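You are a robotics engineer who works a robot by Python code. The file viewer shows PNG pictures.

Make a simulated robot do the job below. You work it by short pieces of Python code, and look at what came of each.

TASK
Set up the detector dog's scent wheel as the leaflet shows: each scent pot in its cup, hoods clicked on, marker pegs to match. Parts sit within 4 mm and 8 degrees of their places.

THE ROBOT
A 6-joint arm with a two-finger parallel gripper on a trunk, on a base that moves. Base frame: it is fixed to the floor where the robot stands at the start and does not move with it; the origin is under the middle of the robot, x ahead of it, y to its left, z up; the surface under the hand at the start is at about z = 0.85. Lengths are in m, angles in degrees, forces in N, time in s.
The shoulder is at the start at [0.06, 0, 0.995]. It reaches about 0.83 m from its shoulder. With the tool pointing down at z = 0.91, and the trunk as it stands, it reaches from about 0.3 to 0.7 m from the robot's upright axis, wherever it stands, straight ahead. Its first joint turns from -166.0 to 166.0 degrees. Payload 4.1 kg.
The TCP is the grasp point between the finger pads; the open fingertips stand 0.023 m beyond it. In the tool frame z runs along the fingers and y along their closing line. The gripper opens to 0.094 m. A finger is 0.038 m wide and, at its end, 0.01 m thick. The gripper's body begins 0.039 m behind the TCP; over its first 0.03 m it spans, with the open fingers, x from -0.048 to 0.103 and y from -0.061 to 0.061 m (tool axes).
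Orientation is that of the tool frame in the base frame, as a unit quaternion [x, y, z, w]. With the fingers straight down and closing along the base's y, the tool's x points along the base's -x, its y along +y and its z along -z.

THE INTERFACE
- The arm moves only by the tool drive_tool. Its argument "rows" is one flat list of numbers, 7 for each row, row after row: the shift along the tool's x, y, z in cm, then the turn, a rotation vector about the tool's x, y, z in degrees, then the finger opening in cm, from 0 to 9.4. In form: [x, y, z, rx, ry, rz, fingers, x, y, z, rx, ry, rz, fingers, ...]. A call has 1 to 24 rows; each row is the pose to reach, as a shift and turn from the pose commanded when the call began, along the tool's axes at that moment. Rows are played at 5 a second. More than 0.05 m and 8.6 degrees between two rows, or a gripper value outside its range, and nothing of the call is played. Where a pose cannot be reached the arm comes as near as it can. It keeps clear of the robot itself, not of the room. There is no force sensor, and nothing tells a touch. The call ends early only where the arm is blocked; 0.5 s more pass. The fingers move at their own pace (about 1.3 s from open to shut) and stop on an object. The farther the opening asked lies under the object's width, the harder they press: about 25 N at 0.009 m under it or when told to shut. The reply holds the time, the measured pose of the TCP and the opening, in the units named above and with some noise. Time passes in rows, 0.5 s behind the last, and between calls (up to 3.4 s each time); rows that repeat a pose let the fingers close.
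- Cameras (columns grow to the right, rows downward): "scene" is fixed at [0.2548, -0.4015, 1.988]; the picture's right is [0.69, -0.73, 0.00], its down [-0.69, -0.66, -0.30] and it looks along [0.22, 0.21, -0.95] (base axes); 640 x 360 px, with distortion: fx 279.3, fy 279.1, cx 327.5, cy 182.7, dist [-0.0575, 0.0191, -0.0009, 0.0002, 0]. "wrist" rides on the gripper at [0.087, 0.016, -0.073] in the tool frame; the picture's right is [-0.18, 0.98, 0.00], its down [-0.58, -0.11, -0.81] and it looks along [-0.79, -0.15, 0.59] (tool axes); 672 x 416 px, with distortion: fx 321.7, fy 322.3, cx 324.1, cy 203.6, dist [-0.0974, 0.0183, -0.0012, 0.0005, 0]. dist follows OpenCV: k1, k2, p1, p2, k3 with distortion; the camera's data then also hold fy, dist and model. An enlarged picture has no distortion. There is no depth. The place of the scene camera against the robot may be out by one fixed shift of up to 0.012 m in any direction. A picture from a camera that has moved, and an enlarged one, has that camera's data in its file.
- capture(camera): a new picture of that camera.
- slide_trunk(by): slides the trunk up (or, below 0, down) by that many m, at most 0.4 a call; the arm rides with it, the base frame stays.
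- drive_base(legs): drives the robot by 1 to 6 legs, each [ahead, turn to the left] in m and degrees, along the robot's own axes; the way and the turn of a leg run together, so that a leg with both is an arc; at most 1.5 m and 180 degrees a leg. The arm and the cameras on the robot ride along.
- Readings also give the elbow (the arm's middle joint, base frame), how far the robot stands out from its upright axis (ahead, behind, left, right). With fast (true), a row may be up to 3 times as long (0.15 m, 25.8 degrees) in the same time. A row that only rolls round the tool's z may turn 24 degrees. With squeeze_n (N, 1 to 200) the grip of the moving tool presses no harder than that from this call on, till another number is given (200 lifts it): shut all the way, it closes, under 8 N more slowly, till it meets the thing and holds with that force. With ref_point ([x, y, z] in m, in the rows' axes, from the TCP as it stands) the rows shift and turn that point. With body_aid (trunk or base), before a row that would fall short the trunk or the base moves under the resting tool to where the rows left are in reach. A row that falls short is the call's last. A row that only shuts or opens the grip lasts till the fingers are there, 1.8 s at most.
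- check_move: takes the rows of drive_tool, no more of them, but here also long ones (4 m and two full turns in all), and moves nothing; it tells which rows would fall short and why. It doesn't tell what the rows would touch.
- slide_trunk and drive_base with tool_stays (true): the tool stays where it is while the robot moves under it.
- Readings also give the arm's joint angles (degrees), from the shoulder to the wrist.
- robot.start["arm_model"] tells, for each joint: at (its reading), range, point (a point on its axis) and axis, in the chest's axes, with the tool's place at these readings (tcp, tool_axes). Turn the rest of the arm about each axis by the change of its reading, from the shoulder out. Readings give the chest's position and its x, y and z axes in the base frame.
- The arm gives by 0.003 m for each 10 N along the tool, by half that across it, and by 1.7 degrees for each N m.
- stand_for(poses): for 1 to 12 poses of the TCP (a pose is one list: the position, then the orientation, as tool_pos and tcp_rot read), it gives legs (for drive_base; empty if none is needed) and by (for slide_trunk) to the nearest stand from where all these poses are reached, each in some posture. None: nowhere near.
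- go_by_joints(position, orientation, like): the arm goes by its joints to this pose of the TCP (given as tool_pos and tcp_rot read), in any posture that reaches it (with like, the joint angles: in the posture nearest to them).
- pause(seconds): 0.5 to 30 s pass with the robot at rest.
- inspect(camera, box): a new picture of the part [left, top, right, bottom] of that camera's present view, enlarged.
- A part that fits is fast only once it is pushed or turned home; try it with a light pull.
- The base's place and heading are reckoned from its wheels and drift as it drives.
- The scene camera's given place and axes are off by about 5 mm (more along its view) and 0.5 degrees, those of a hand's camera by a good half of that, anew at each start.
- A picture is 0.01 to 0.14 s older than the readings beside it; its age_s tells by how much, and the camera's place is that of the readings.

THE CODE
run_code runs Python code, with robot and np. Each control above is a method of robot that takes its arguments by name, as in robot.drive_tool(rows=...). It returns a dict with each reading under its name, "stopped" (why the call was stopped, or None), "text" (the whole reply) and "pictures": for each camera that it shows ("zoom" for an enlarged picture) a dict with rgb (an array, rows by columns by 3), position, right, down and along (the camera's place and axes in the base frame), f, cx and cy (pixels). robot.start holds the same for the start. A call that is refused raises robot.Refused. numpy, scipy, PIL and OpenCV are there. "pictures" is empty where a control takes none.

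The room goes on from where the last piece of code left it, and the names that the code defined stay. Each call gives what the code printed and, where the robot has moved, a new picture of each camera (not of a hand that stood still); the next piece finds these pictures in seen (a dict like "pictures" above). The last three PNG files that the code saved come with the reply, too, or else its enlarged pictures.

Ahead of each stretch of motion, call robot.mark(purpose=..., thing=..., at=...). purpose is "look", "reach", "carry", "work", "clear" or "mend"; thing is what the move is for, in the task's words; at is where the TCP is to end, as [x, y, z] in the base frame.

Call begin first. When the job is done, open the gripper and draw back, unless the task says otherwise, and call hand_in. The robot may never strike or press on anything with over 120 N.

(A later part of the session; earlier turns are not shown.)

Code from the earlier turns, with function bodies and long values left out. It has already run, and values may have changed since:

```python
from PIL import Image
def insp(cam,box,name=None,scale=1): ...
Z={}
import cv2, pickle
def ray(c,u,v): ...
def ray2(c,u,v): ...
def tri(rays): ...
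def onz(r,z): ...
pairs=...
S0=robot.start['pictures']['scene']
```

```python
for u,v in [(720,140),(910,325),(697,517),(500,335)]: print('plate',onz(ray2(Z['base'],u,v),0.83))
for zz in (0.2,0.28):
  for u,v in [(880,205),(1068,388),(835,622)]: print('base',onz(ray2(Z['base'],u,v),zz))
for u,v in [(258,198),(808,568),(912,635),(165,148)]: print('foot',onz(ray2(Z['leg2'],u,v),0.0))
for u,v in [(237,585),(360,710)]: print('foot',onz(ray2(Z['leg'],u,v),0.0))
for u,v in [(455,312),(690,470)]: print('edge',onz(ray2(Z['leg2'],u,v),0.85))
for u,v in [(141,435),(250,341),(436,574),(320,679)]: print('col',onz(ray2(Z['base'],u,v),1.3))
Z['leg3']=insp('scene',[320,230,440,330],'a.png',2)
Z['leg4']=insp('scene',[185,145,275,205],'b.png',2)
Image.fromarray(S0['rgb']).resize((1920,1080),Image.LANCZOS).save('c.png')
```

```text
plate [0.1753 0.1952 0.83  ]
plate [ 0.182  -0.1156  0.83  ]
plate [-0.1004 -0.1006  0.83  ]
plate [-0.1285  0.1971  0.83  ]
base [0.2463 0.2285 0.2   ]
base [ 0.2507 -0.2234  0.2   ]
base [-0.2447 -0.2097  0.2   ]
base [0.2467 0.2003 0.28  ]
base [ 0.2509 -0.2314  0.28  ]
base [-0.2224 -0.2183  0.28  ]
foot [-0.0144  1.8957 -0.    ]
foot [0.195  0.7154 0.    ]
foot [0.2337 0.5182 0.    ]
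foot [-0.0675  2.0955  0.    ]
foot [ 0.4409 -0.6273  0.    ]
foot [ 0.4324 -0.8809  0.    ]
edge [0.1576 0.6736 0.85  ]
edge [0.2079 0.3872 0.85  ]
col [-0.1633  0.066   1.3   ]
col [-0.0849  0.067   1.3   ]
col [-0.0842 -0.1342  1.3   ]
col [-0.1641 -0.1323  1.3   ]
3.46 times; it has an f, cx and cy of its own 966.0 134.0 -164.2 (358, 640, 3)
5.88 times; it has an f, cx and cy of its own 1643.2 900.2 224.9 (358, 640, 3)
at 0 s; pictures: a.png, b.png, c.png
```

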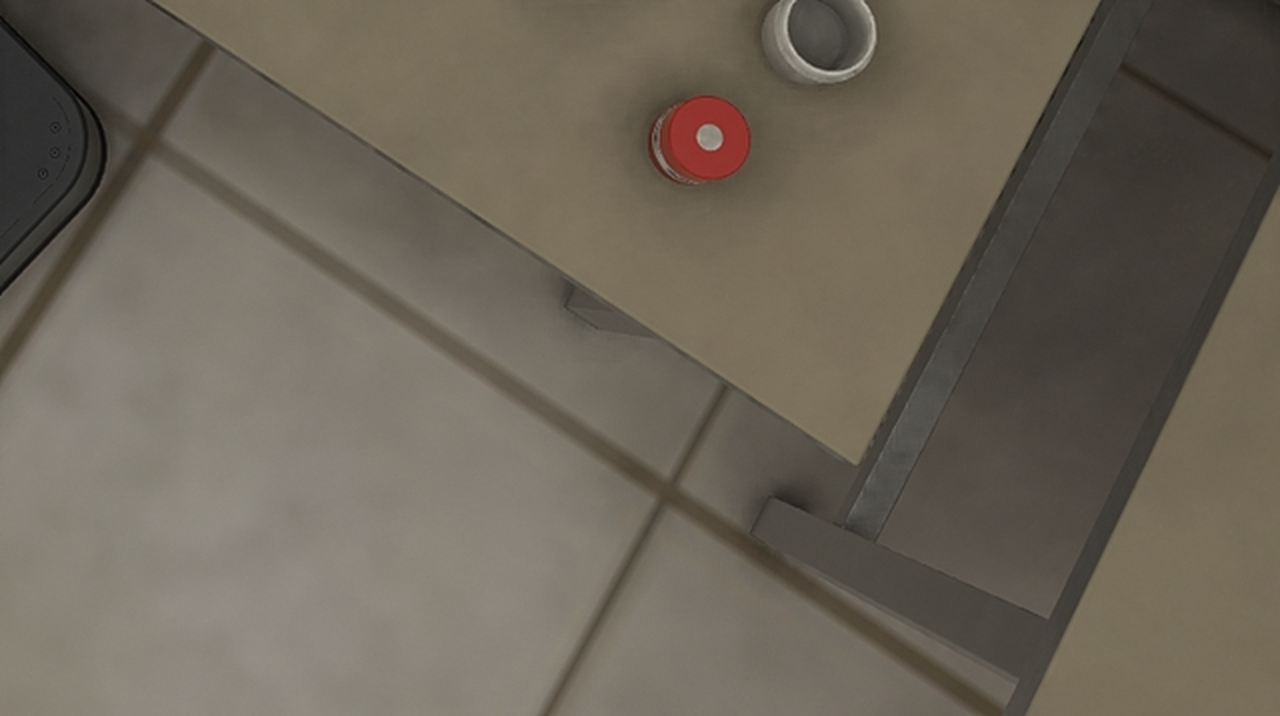

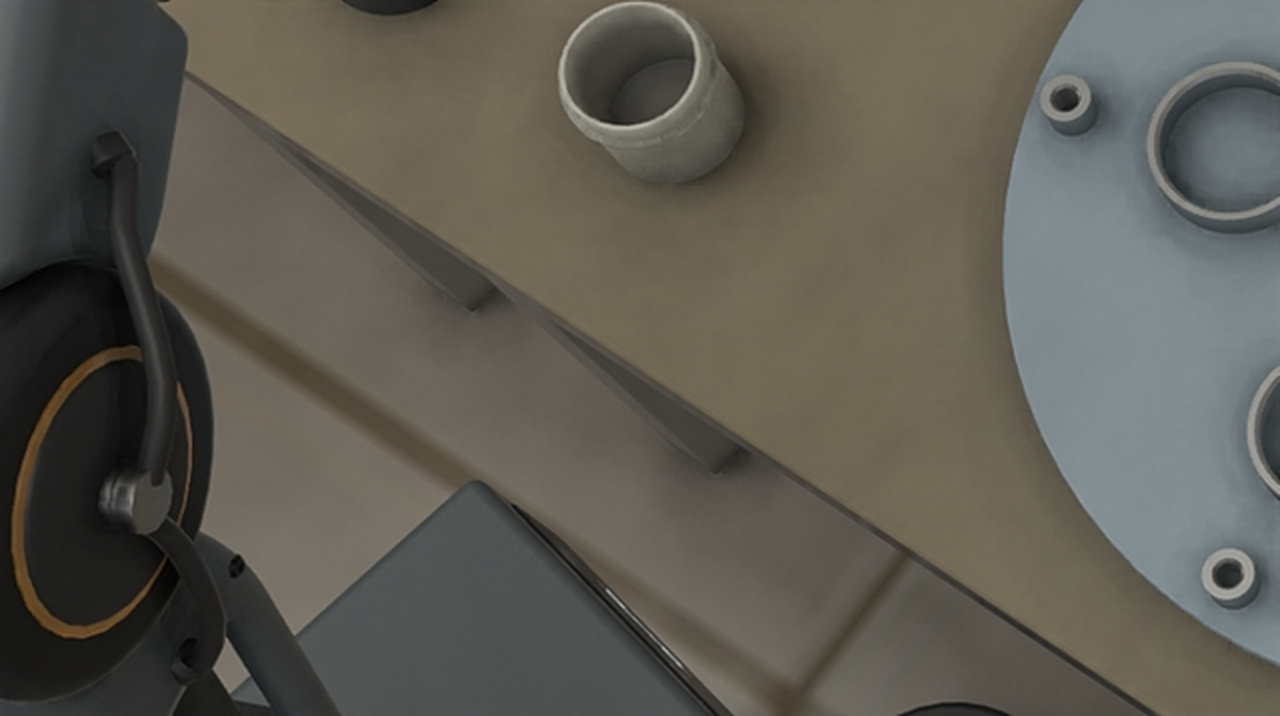

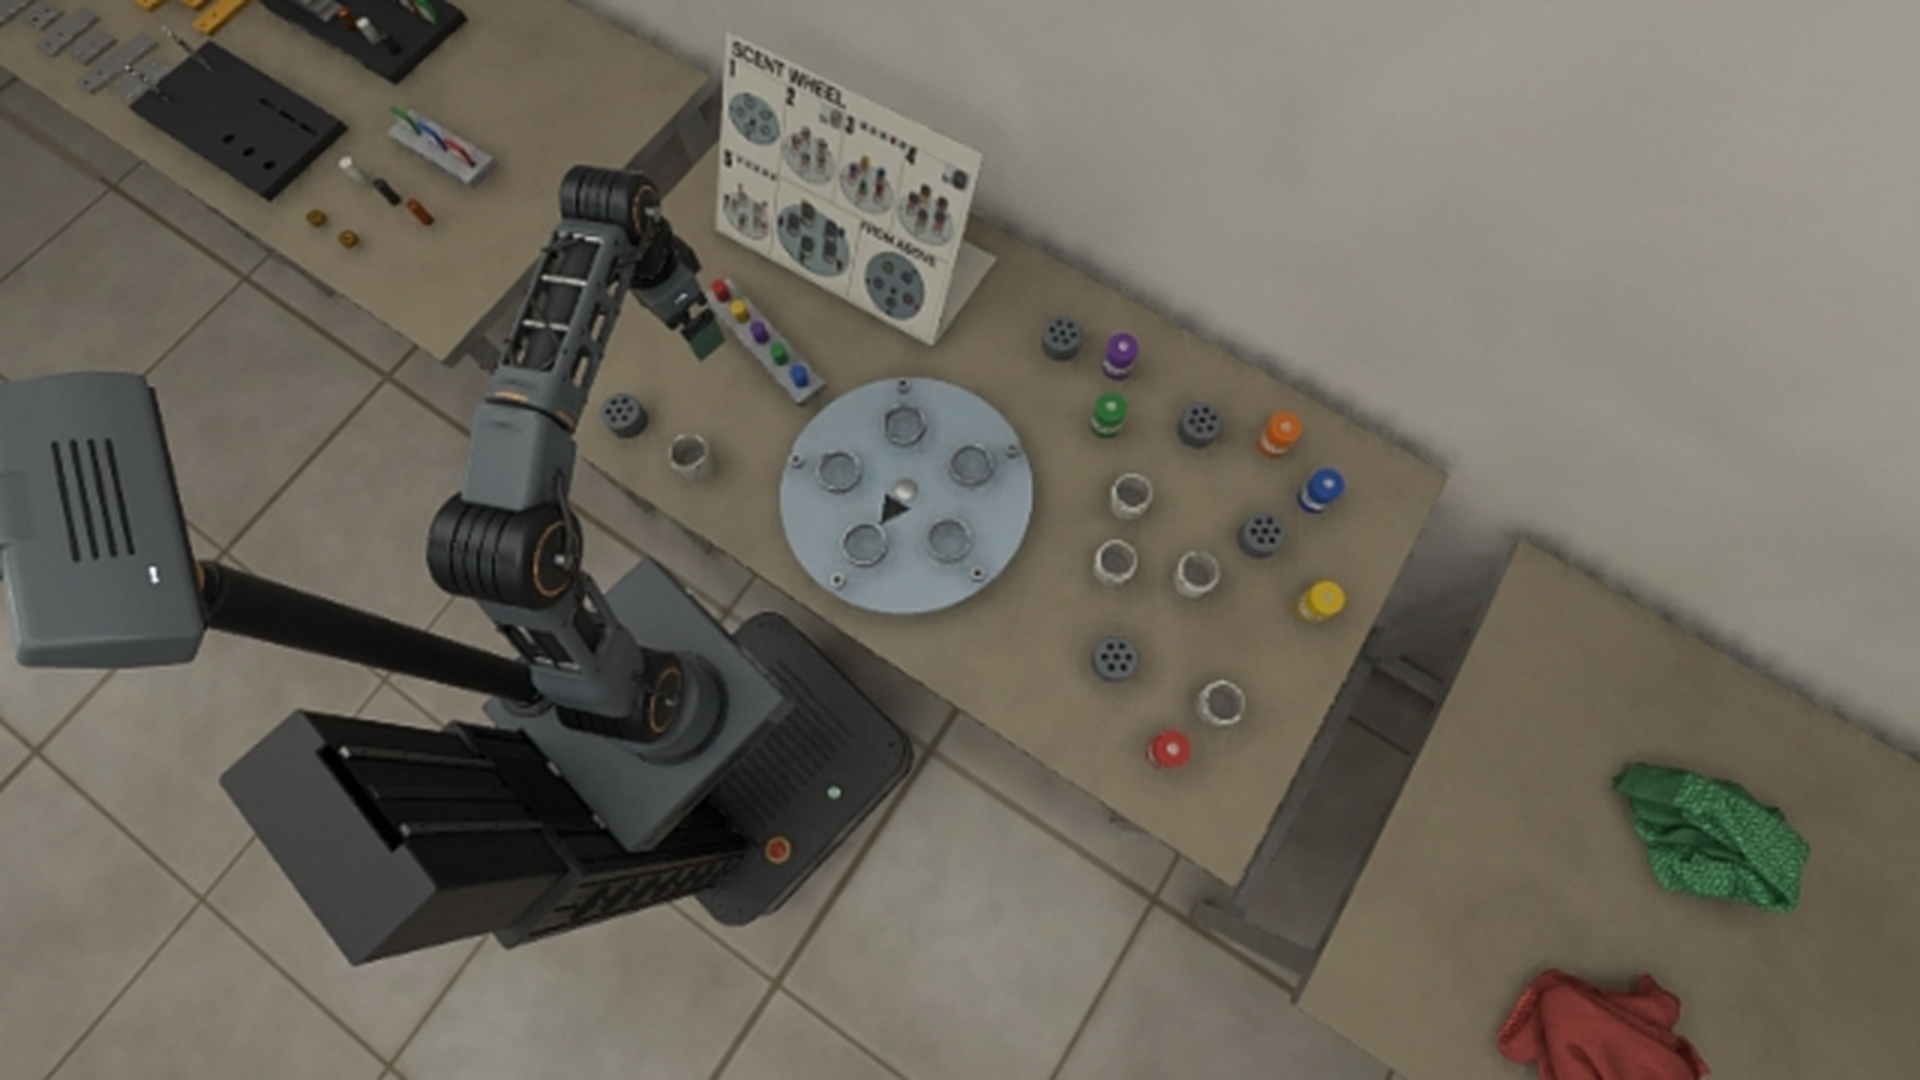

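```python
for i in range(3):
    r=robot.capture(camera='wrist')
    p=r['pictures']['wrist'];print([k for k in r.keys()], r['text']);print(np.array(p['position']).tolist(),np.array(p['along']).tolist(),np.array(p['right']).tolist())
print(repr(robot.start['tool_pos']),repr(robot.start['tcp_rot']))
print([m for m in dir(robot) if not m.startswith('_')])
print(robot.check_move(rows=[0,0,5,0,0,0,9.4]))
print(robot.stand_for(poses=[[0.87,-0.46,0.9,0,1,0,0],[0.84,-0.015,0.88,0,1,0,0],[0.447,0.06,0.93,0,1,0,0],[0.4,-0.05,0.93,0,1,0,0]]))
```

```text
['stopped', 'text', 'taken', 'pictures'] taken
[0.3257, 0.2455, 1.2295] [0.7923, -0.1495, -0.5915] [0.1855, 0.9826, 0.0001]
['stopped', 'text', 'taken', 'pictures'] taken
[0.3257, 0.2455, 1.2295] [0.7923, -0.1495, -0.5915] [0.1855, 0.9826, 0.0001]
['stopped', 'text', 'taken', 'pictures'] taken
[0.3257, 0.2455, 1.2295] [0.7923, -0.1495, -0.5915] [0.1855, 0.9826, 0.0001]
[0.4113, 0.2285, 1.1584] [0.0, 1.0, 0.0, 0.0]
['Refused', 'start']
{'stopped': None, 'text': 'every row is in reach', 'every row is in reach': '', 'pictures': {}}
{'stopped': None, 'text': 'legs: [[0.0, -38.7], [0.4802, 0.0], [0.0, 68.7]]\nby: -0.1', 'legs': [[0.0, -38.7], [0.4802, 0.0], [0.0, 68.7]], 'by': -0.1, 'pictures': {}}
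at 0 s; pictures: scene, wrist
```

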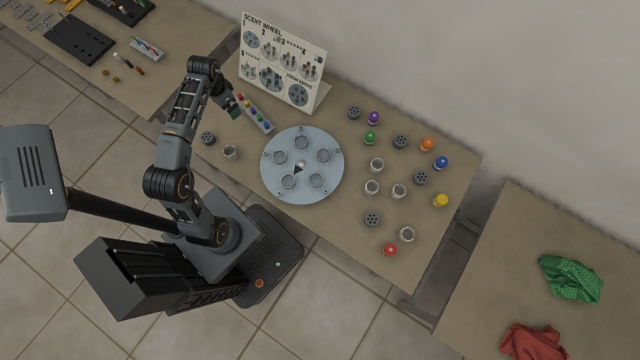

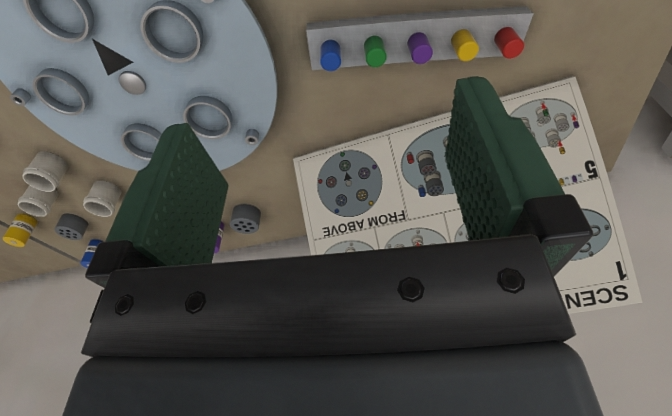

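```python
lib=r'''
import numpy as np, cv2, pickle
from PIL import Image, ImageDraw
from scipy.spatial.transform import Rotation as Rot
from scipy.optimize import least_squares
from scipy.ndimage import map_coordinates, gaussian_filter
def camRT(v,cal=None):
    cal=cal or CAL
    R=np.stack([v['right'],v['down'],v['along']],1).astype(float)
    U,_,Vt=np.linalg.svd(R);R=U@Vt
    t=np.array(v['position'],float)
    c=cal[v['cam']]
    t=t+R@c[:3];R=R@Rot.from_rotvec(c[3:6]).as_matrix()
    if v['cam']=='wrist':
        s=cal['stand'][v['stand']]
        Rs=Rot.from_rotvec([0,0,s[2]]).as_matrix()
        t=Rs@t+np.array([s[0],s[1],s[3]]);R=Rs@R
        d=cal['pose'].get(v.get('pose'))
        if d is not None:
            t=t+d[:3];R=Rot.from_rotvec(d[3:]).as_matrix()@R
    return R,t
def proj(v,P,cal=None):
    R,t=camRT(v,cal);q=(np.atleast_2d(P)-t)@R
    x=q[:,0]/q[:,2];y=q[:,1]/q[:,2]
    if v.get('dist') is not None:
        k1,k2,p1,p2,k3=v['dist'];r2=x*x+y*y;g=1+k1*r2+k2*r2*r2
        x,y=x*g+2*p1*x*y+p2*(r2+2*x*x),y*g+p1*(r2+2*y*y)+2*p2*x*y
    return np.stack([v['f']*x+v['cx'],v.get('fy',v['f'])*y+v['cy']],1)
def back(v,uv,z,cal=None):
    R,t=camRT(v,cal);uv=np.atleast_2d(uv).astype(float)
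    if v.get('dist') is not None:
        K=np.array([[v['f'],0,v['cx']],[0,v.get('fy',v['f']),v['cy']],[0,0,1]])
        n=cv2.undistortPointsIter(uv[:,None,:],K,np.array(v['dist']),None,None,(3,50,1e-9))[:,0]
    else: n=(uv-[v['cx'],v['cy']])/v['f']
    d=np.c_[n,np.ones(len(n))]@R.T
    return t+d*((z-t[2])/d[:,2])[:,None]
def circ(c,r,a): return np.stack([c[0]+r*np.cos(a),c[1]+r*np.sin(a),np.full(len(a),c[2])],1)
def arc(v,c,r,kind,n=90,margin=8):
    if kind=='all': return np.linspace(0,2*np.pi,n,endpoint=False)
    R,t=camRT(v);d=t[:2]-np.array(c[:2]);a0=np.arctan2(d[1],d[0]);h=np.arccos(min(1,r/np.linalg.norm(d)))
    m=np.radians(margin)
    if kind=='near': return a0+np.linspace(-(h-m),h-m,n//2)
    if kind=='far': return a0+np.pi+np.linspace(-(np.pi-h-m),np.pi-h-m,n//2)
    return a0+np.radians(np.linspace(kind[0],kind[1],n//2))
def smooth(v):
    if '_s' not in v: v['_s']=gaussian_filter(v['rgb'].astype(np.float32),(0.9,0.9,0))
    return v['_s']
def findedge(v,p,nn,w,pol=0,minG=1.5):
    im=smooth(v);H,W=im.shape[:2]
    s=np.arange(-w-1,w+1.01,0.25)
    q=p[:,None,:]+s[None,:,None]*nn[:,None,:]
    ok=(q[...,0].min(1)>1)&(q[...,0].max(1)<W-2)&(q[...,1].min(1)>1)&(q[...,1].max(1)<H-2)
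    tt=np.stack([-nn[:,1],nn[:,0]],1)
    pr=0
    for k in (-1.5,0,1.5):
        qq=q+k*tt[:,None,:]
        pr=pr+np.stack([map_coordinates(im[...,ch],[qq[...,1],qq[...,0]],order=1,mode='nearest') for ch in range(3)],-1)/3
    g=(pr[:,4:]-pr[:,:-4]);ss=s[2:-2]
    G=np.linalg.norm(g,axis=2)/np.sqrt(3) if pol==0 else pol*g.mean(2)
    G=gaussian_filter(G,(0,1.5))
    i=G.argmax(1);ok&=(i>0)&(i<len(ss)-1);i=np.clip(i,1,len(ss)-2);k=np.arange(len(p))
    a,b,c=G[k,i-1],G[k,i],G[k,i+1]
    off=ss[i]+0.25*0.5*(a-c)/np.minimum(a-2*b+c,-1e-9)
    ok&=b>minG
    return p+off[:,None]*nn,ok,b
def edges(v,c,r,kind='all',w=5,pol=0,n=90,minG=1.5,margin=8):
    a=arc(v,c,r,kind,n,margin)
    p=proj(v,circ(c,r,a));t=proj(v,circ(c,r,a+1e-3))-p;t/=np.linalg.norm(t,axis=1)[:,None]
    nn=np.stack([t[:,1],-t[:,0]],1);o=proj(v,circ(c,r*1.01,a))-p
    nn*=np.sign((nn*o).sum(1))[:,None]
    e,ok,g=findedge(v,p,nn,w,pol,minG)
    return e[ok]
def cres(v,pts,c,r,cal=None):
    P=back(v,np.concatenate([pts,pts+[1,0],pts+[0,1]]),c[2],cal)
    d=(np.hypot(P[:,0]-c[0],P[:,1]-c[1])-r).reshape(3,-1)
    return d[0]/np.hypot(d[1]-d[0],d[2]-d[0])
def fitc(v,c,r,kind='all',ws=(8,4,2.5),pol=0,free='xyr',minG=1.5,margin=8):
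    x=np.array([c[0],c[1],c[2],r]);ii=['xyzr'.index(k) for k in free]
    for w in ws:
        pts=edges(v,x[:3],x[3],kind,w,pol,minG=minG,margin=margin)
        if len(pts)<8: return x,pts,9
        def f(p):
            y=x.copy();y[ii]=p/1000;return cres(v,pts,y[:3],y[3])
        s=least_squares(f,x[ii]*1000,loss='cauchy',f_scale=max(0.4,w/6));x[ii]=s.x/1000
    k=np.abs(s.fun)<1.0
    return x,pts[k],np.sqrt(np.mean(s.fun[k]**2))
def show(v,name,circs=(),pts=(),sc=2):
    im=Image.fromarray(v['rgb']);im=im.resize((im.width*sc,im.height*sc),Image.LANCZOS);d=ImageDraw.Draw(im)
    for c in circs:
        p=(proj(v,circ(c[:3],c[3],np.linspace(0,2*np.pi,72,endpoint=False)))+.5)*sc-.5
        for q in p: d.rectangle([q[0]-.5,q[1]-.5,q[0]+.5,q[1]+.5],fill=(255,0,255))
    for P in pts:
        for q in (np.atleast_2d(P)+.5)*sc-.5: d.rectangle([q[0]-.5,q[1]-.5,q[0]+.5,q[1]+.5],fill=(0,255,255))
    im.save(name)
    return im
def mont(names,out,cols=2,w=None):
    ims=[Image.open(n) if isinstance(n,str) else n for n in names]
    if w: ims=[i.resize((w,int(i.height*w/i.width)),Image.LANCZOS) for i in ims]
    W=max(i.width for i in ims);H=max(i.height for i in ims);rows=-(-len(ims)//cols)
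    M=Image.new('RGB',(W*cols,H*rows))
    for k,i in enumerate(ims): M.paste(i,(k%cols*W,k//cols*H))
    M.save(out)
def snap(cam,box=None):
    v=dict(robot.capture(camera=cam)['pictures'][cam]) if box is None else dict(robot.inspect(camera=cam,box=[int(round(b)) for b in box])['pictures']['zoom'])
    v['cam']=cam;v['stand']=STAND;v['pose']=POSE;v['t']=NOW
    return v
def look(cam,P,half,full=None):
    # enlarged picture round the world point P, half = half size in m
    if full is None:
        full=FULL.get((cam,POSE if cam=='wrist' else 0))
        if full is None: full=FULL[(cam,POSE if cam=='wrist' else 0)]=snap(cam)
    R,t=camRT(full);P=np.array(P,float)
    q=proj(full,[P+half*R[:,0],P-half*R[:,0],P+half*R[:,1],P-half*R[:,1]])
    H,W=full['rgb'].shape[:2]
    b=[max(0,q[:,0].min()),max(0,q[:,1].min()),min(W,q[:,0].max()),min(H,q[:,1].max())]
    if b[2]-b[0]<8 or b[3]-b[1]<8: return None
    return snap(cam,b)
'''
open('lib1.py','w').write(lib);exec(lib)
CAL={'scene':np.zeros(6),'wrist':np.zeros(6),'stand':{0:np.zeros(4)},'pose':{}}
STAND=0;POSE=0;NOW=0;FULL={}
for k,v in Z.items():
    v['cam']='wrist' if k in('wpegs','wwheel','w2','w3') else 'scene';v['stand']=0;v['pose']=0
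COL=['green','purple','yellow','blue','red']
v=Z['wheel']
rings0={c:back(v,[(u/2-.25,w/2-.25)],0.9)[0] for c,(u,w) in zip(COL,[(527,484),(459,292),(631,167),(808,275),(749,473)])}
socks0={c:back(v,[(u/2-.25,w/2-.25)],0.9)[0] for c,(u,w) in zip(COL,[(455,582),(346,263),(628,65),(917,236),(826,563)])}
print(rings0,socks0)
cc=np.mean(list(rings0.values()),0);print(cc,np.mean(list(socks0.values()),0))
for c in COL:
    d=rings0[c]-cc;e=socks0[c]-cc;print(c,np.hypot(*d[:2]),np.degrees(np.arctan2(d[1],d[0])),np.hypot(*e[:2]),np.degrees(np.arctan2(e[1],e[0])))
a=look('scene',rings0['green']-[0.03,0.01,0],0.06);show(a,'a.png')
b=look('wrist',rings0['purple'],0.04);show(b,'b.png')
c=look('wrist',socks0['yellow'],0.03);show(c,'c.png')
```

```text
{'green': array([ 0.3995, -0.042 ,  0.9   ]), 'purple': array([0.4496, 0.0615, 0.9   ]), 'yellow': array([0.5643, 0.0468, 0.9   ]), 'blue': array([ 0.5844, -0.0667,  0.9   ]), 'red': array([ 0.4828, -0.1213,  0.9   ])} {'green': array([ 0.3376, -0.0531,  0.9   ]), 'purple': array([0.4196, 0.1175, 0.9   ]), 'yellow': array([0.6069, 0.0918, 0.9   ]), 'blue': array([ 0.641 , -0.0936,  0.9   ]), 'red': array([ 0.4751, -0.1837,  0.9   ])}
[ 0.4961 -0.0244  0.9   ] [ 0.496  -0.0242  0.9   ]
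green 0.09818900130315673 -169.6512118975017 0.1611066076693493 -169.73745253322573
purple 0.097647804281821 118.47566435667268 0.1611949001747976 118.33386814911371
yellow 0.09857115407382785 46.22718950308238 0.16053811287669498 46.35729974984487
blue 0.0979016089495711 -25.661699024994363 0.1605777050537892 -25.547216473919548
red 0.09788200542693662 -97.8023420572599 0.16076927459415546 -97.51479803970462
at 0 s; pictures: a.png, b.png, c.png
```

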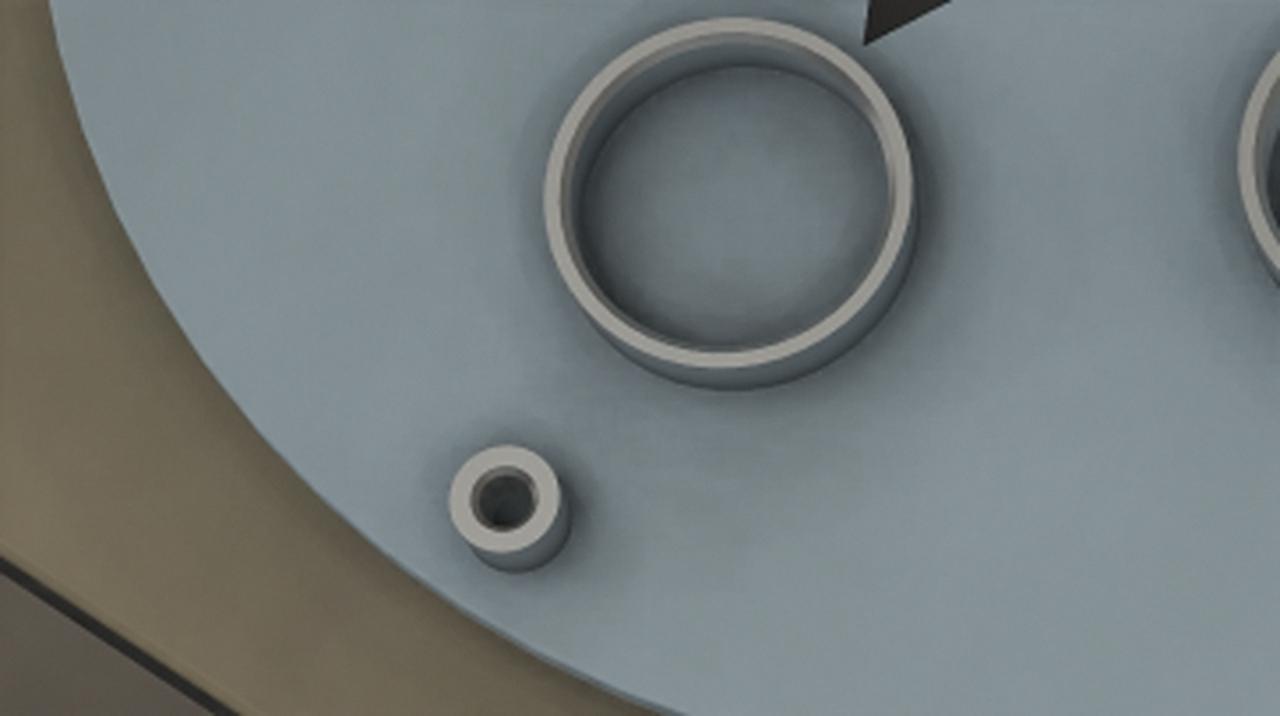

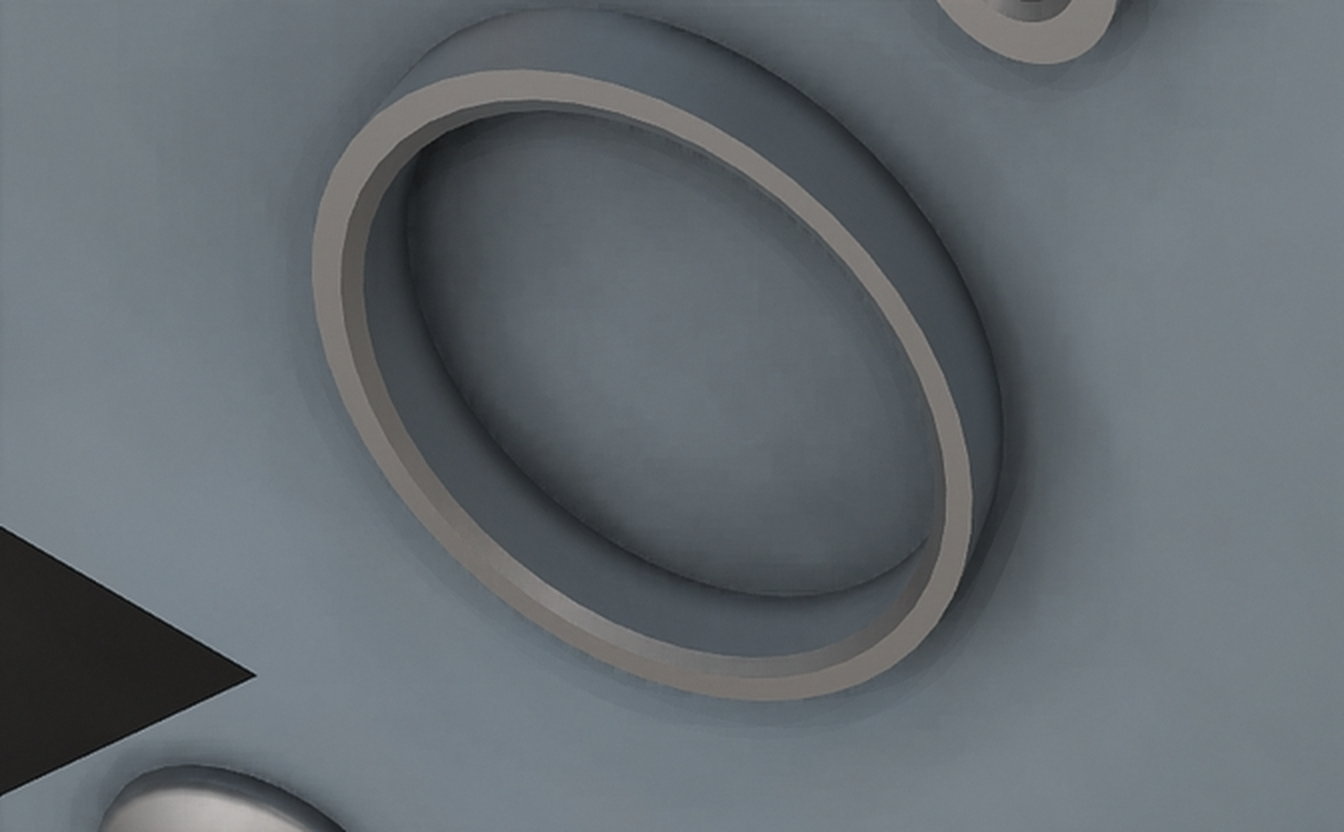

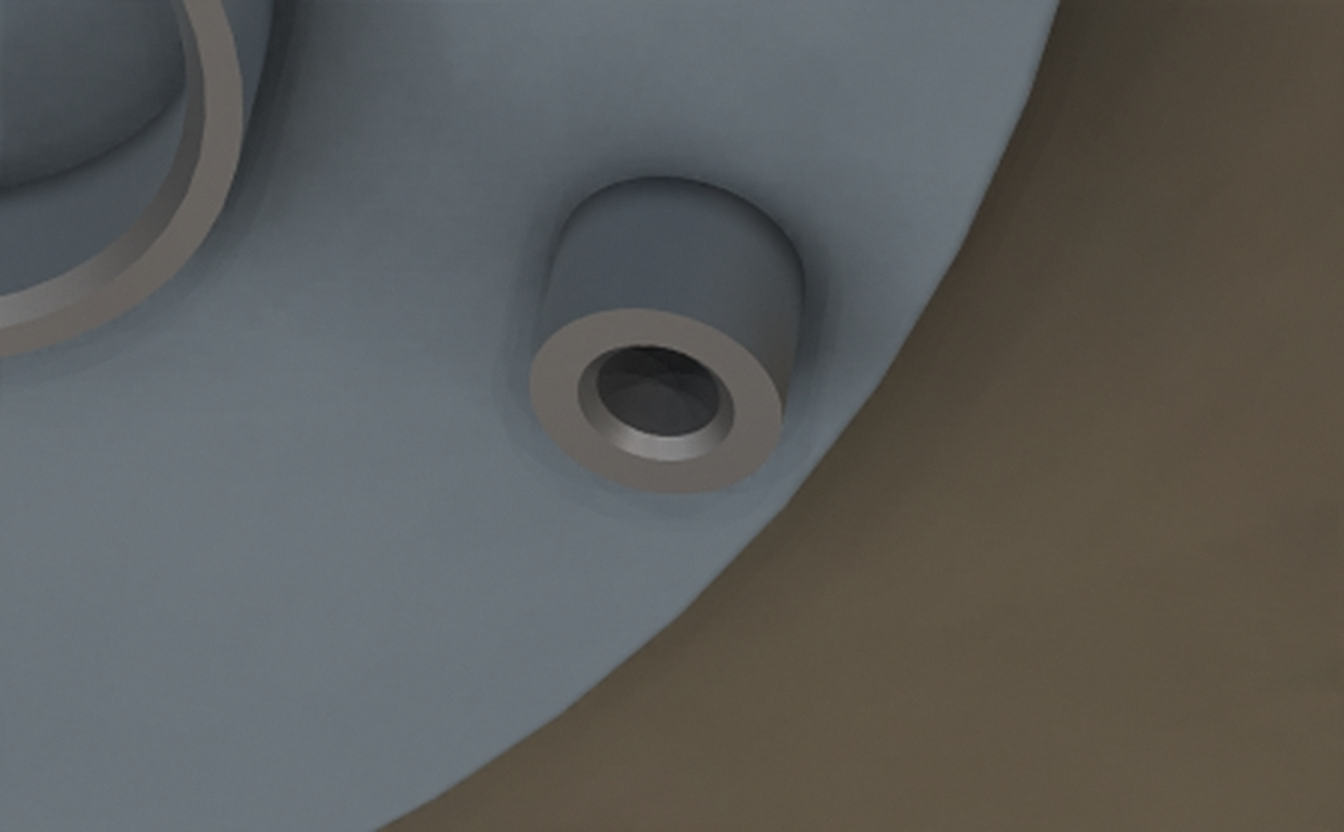

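```python
OBS=[]
ims=[]
def ff(v,c,r,**k):
    x,pts,e=fitc(v,c,r,**k);return x,pts,e
for cam in ('scene','wrist'):
  for c in COL:
    off=np.array([0,0,0]) if cam=='scene' else np.array([-0.003,-0.002,0])
    for kind,cen,r,half in (('ring',rings0[c],0.0305,0.045),('sock',socks0[c],0.009,0.03)):
        if cam=='wrist' and (kind,c) not in [('ring','purple'),('ring','yellow'),('ring','red'),('ring','green'),('sock','yellow'),('sock','red'),('sock','purple')]: continue
        v=look(cam,cen+off,half)
        if v is None: continue
        v['tag']=(kind,c)
        x,pts,e=fitc(v,cen+off,r,ws=(14,8,4,2.5) if cam=='wrist' else (6,3,2.5),pol=-1,minG=.8)
        print(cam,kind,c,x*1000,len(pts),round(e,2))
        OBS.append(dict(v=v,obj=kind+'_'+c,feat='top_out',pts=pts,x=x))
        ims.append(show(v,'tmp.png',[],[pts],1))
mont(ims[:10],'a.png',3,500);mont(ims[10:],'b.png',3,500)
```

```text
scene ring green [399.325  -41.8404 900.      30.5225] 90 0.13
scene sock green [337.2123 -53.2389 900.       8.9927] 90 0.14
scene ring purple [449.3688  62.2665 900.      30.5234] 90 0.15
scene sock purple [419.3929 117.7895 900.       8.9859] 90 0.15
scene ring yellow [563.9074  47.0603 900.      30.5356] 90 0.14
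scene sock yellow [607.5895  92.8031 900.       9.0115] 84 0.17
scene ring blue [584.6402 -66.5645 900.      30.5463] 90 0.17
scene sock blue [641.6177 -93.8658 900.       8.9959] 90 0.19
scene ring red [ 482.8701 -121.4971  900.       30.5302] 90 0.14
scene sock red [ 474.444  -184.0657  900.        9.0081] 90 0.14
wrist ring green [398.5133 -44.7198 900.      30.4331] 41 0.32
wrist ring purple [447.7875  59.5077 900.      30.4423] 90 0.25
wrist sock purple [417.6529 114.7036 900.       8.9971] 48 0.12
wrist ring yellow [561.7711  45.1217 900.      30.4123] 62 0.26
wrist sock yellow [604.9648  90.9629 900.       8.9579] 52 0.18
wrist ring red [ 481.1082 -121.8875  900.       28.9835] 45 0.4
wrist sock red [ 472.9138 -183.7483  900.        7.261 ] 36 0.47
at 0 s; pictures: tmp.png, a.png, b.png
```

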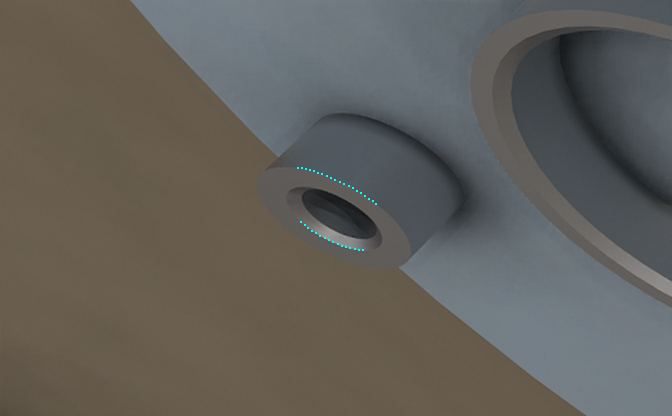

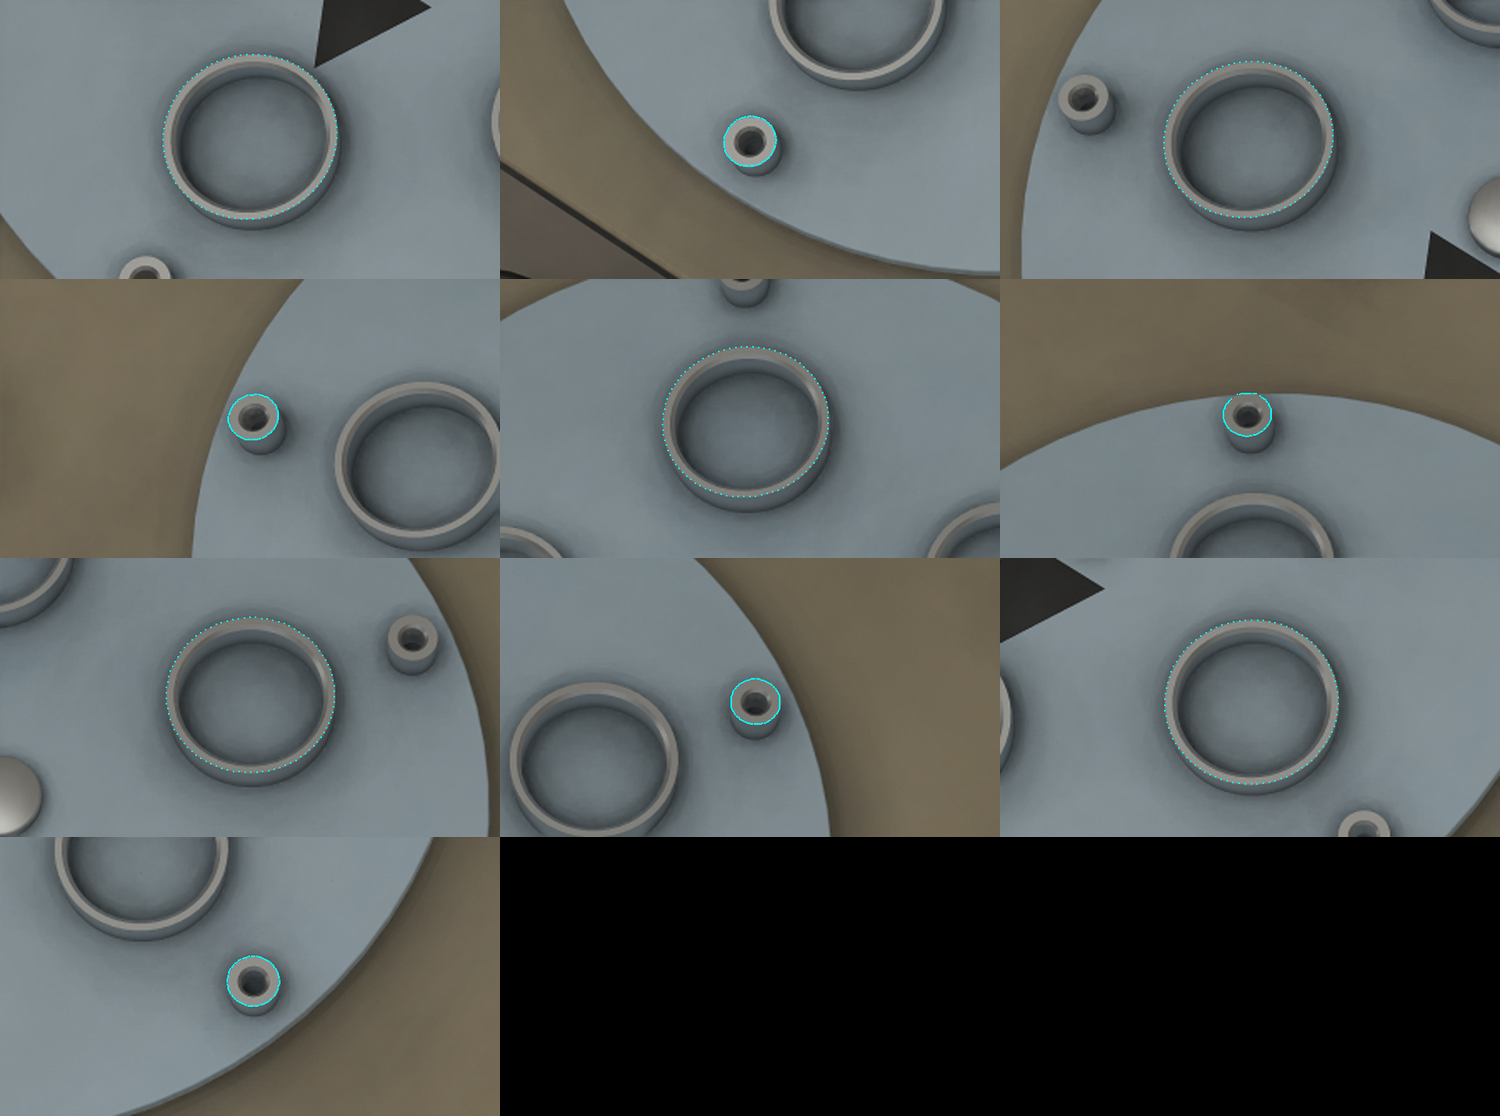

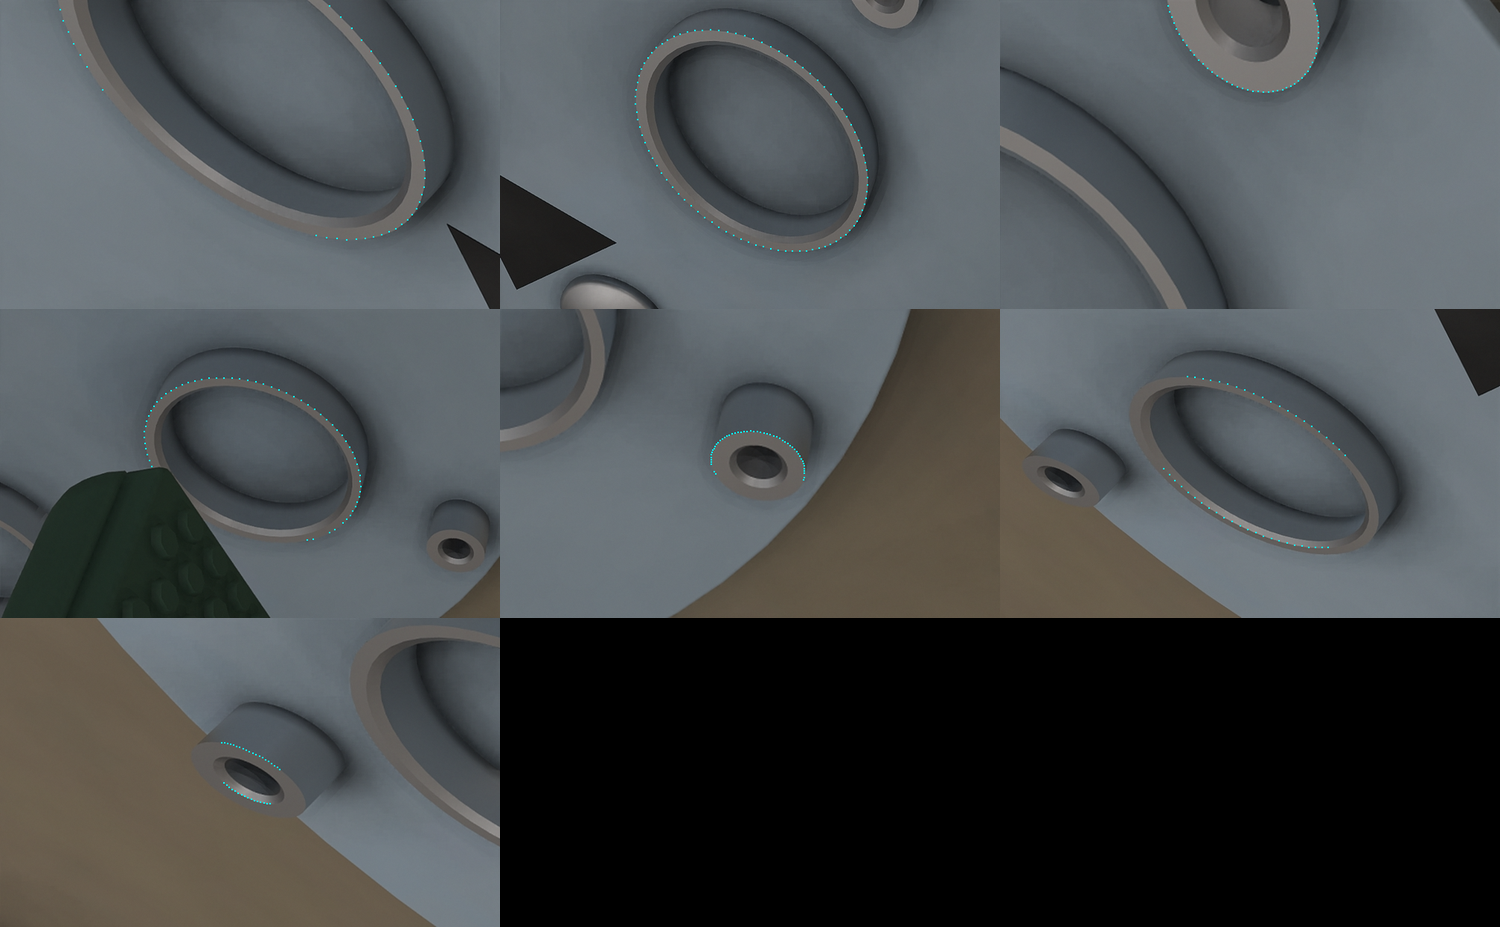

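```python
def b2(n,u,w,z): return back(Z[n],[(u/2-.25,w/2-.25)],z)[0]
ZT=0.852
ini={'cup_L':b2('p4',546,556,0.899),'cup_1':b2('p2',339,163,0.899),'cup_2':b2('p2',276,431,0.899),'cup_3':b2('p2',603,476,0.899),'cup_4':b2('p3',758,366,0.899),
'hood_L':b2('p4',344,437,0.884),'hood_1':b2('p1',163,139,0.884),'hood_2':b2('p1',700,475,0.884),'hood_3':b2('p2',863,321,0.884),'hood_4':b2('p3',335,186,0.884),
'pot_purple':b2('p1',395,192,0.91),'pot_green':b2('p1',349,423,0.91),'pot_orange':b2('p1',1026,498,0.91),'pot_blue':b2('p2',1119,131,0.91),'pot_yellow':b2('p2',1117,583,0.91),'pot_red':b2('p3',556,548,0.91),
'peg_blue':b2('p4',877,327,.896),'peg_green':b2('p4',815,261,.896),'peg_purple':b2('p4',756,197,.896),'peg_yellow':b2('p4',697,133,.896),'peg_red':b2('p4',640,71,.896)}
SV={};ims=[]
for k,p in ini.items():
    v=SV[k]=look('scene',p-[0,0,0.015],0.045)
    t=k.split('_')[0]
    if t=='cup': x,pts,e=fitc(v,p,0.0235,ws=(4,3,2.5),pol=1)
    if t=='hood': x,pts,e=fitc(v,p,0.005,ws=(4,3,2.5),pol=1)
    if t=='pot': x,pts,e=fitc(v,p,0.0075,ws=(4,3,2.5),pol=0)
    if t=='peg': x,pts,e=fitc(v,p,0.011,ws=(4,3,2.5),pol=0)
    print(k,x*1000,len(pts),round(e,2));ini[k]=x[:3]
    im=show(v,'tmp.png',[],[pts],2);ims.append(im.crop((400,120,880,600)))
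mont(ims[:10],'a.png',4);mont(ims[10:],'b.png',4)
```

```text
cup_L [320.2378 241.9469 899.      23.6391] 89 0.31
cup_1 [ 710.2823 -259.8375  899.       23.6555] 88 0.31
cup_2 [ 619.6439 -308.3744  899.       23.6744] 87 0.35
cup_3 [ 684.5697 -400.5595  899.       23.6745] 88 0.3
cup_4 [ 568.4801 -536.5098  899.       23.6873] 85 0.26
hood_L [294.8396 374.8729 884.       4.8621] 90 0.14
hood_1 [840.1565 -14.2993 884.       4.8818] 90 0.12
hood_2 [ 871.5824 -259.756   884.        4.886 ] 90 0.17
hood_3 [ 798.4289 -431.6667  884.        4.8825] 90 0.18
hood_4 [ 520.6941 -395.6385  884.        4.8703] 90 0.1
pot_purple [ 870.219  -103.0604  910.        6.9858] 90 0.13
pot_green [ 784.0532 -154.3366  910.        6.9837] 90 0.11
pot_orange [ 932.5141 -356.6888  910.        6.9797] 90 0.11
pot_blue [ 903.8017 -453.1238  910.        7.0084] 90 0.15
pot_yellow [ 769.7606 -550.1006  910.        7.0035] 90 0.11
pot_red [ 474.3132 -524.2313  910.        6.9852] 90 0.12
peg_blue [515.9647 220.6998 896.      11.1989] 68 0.37
peg_green [520.4228 270.6151 896.      11.2519] 72 0.38
peg_purple [524.919  320.4743 896.      11.278 ] 74 0.36
peg_yellow [529.2724 370.3054 896.      11.4216] 83 0.24
peg_red [533.8837 420.4548 896.      11.192 ] 74 0.33
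at 0 s; pictures: tmp.png, a.png, b.png
```

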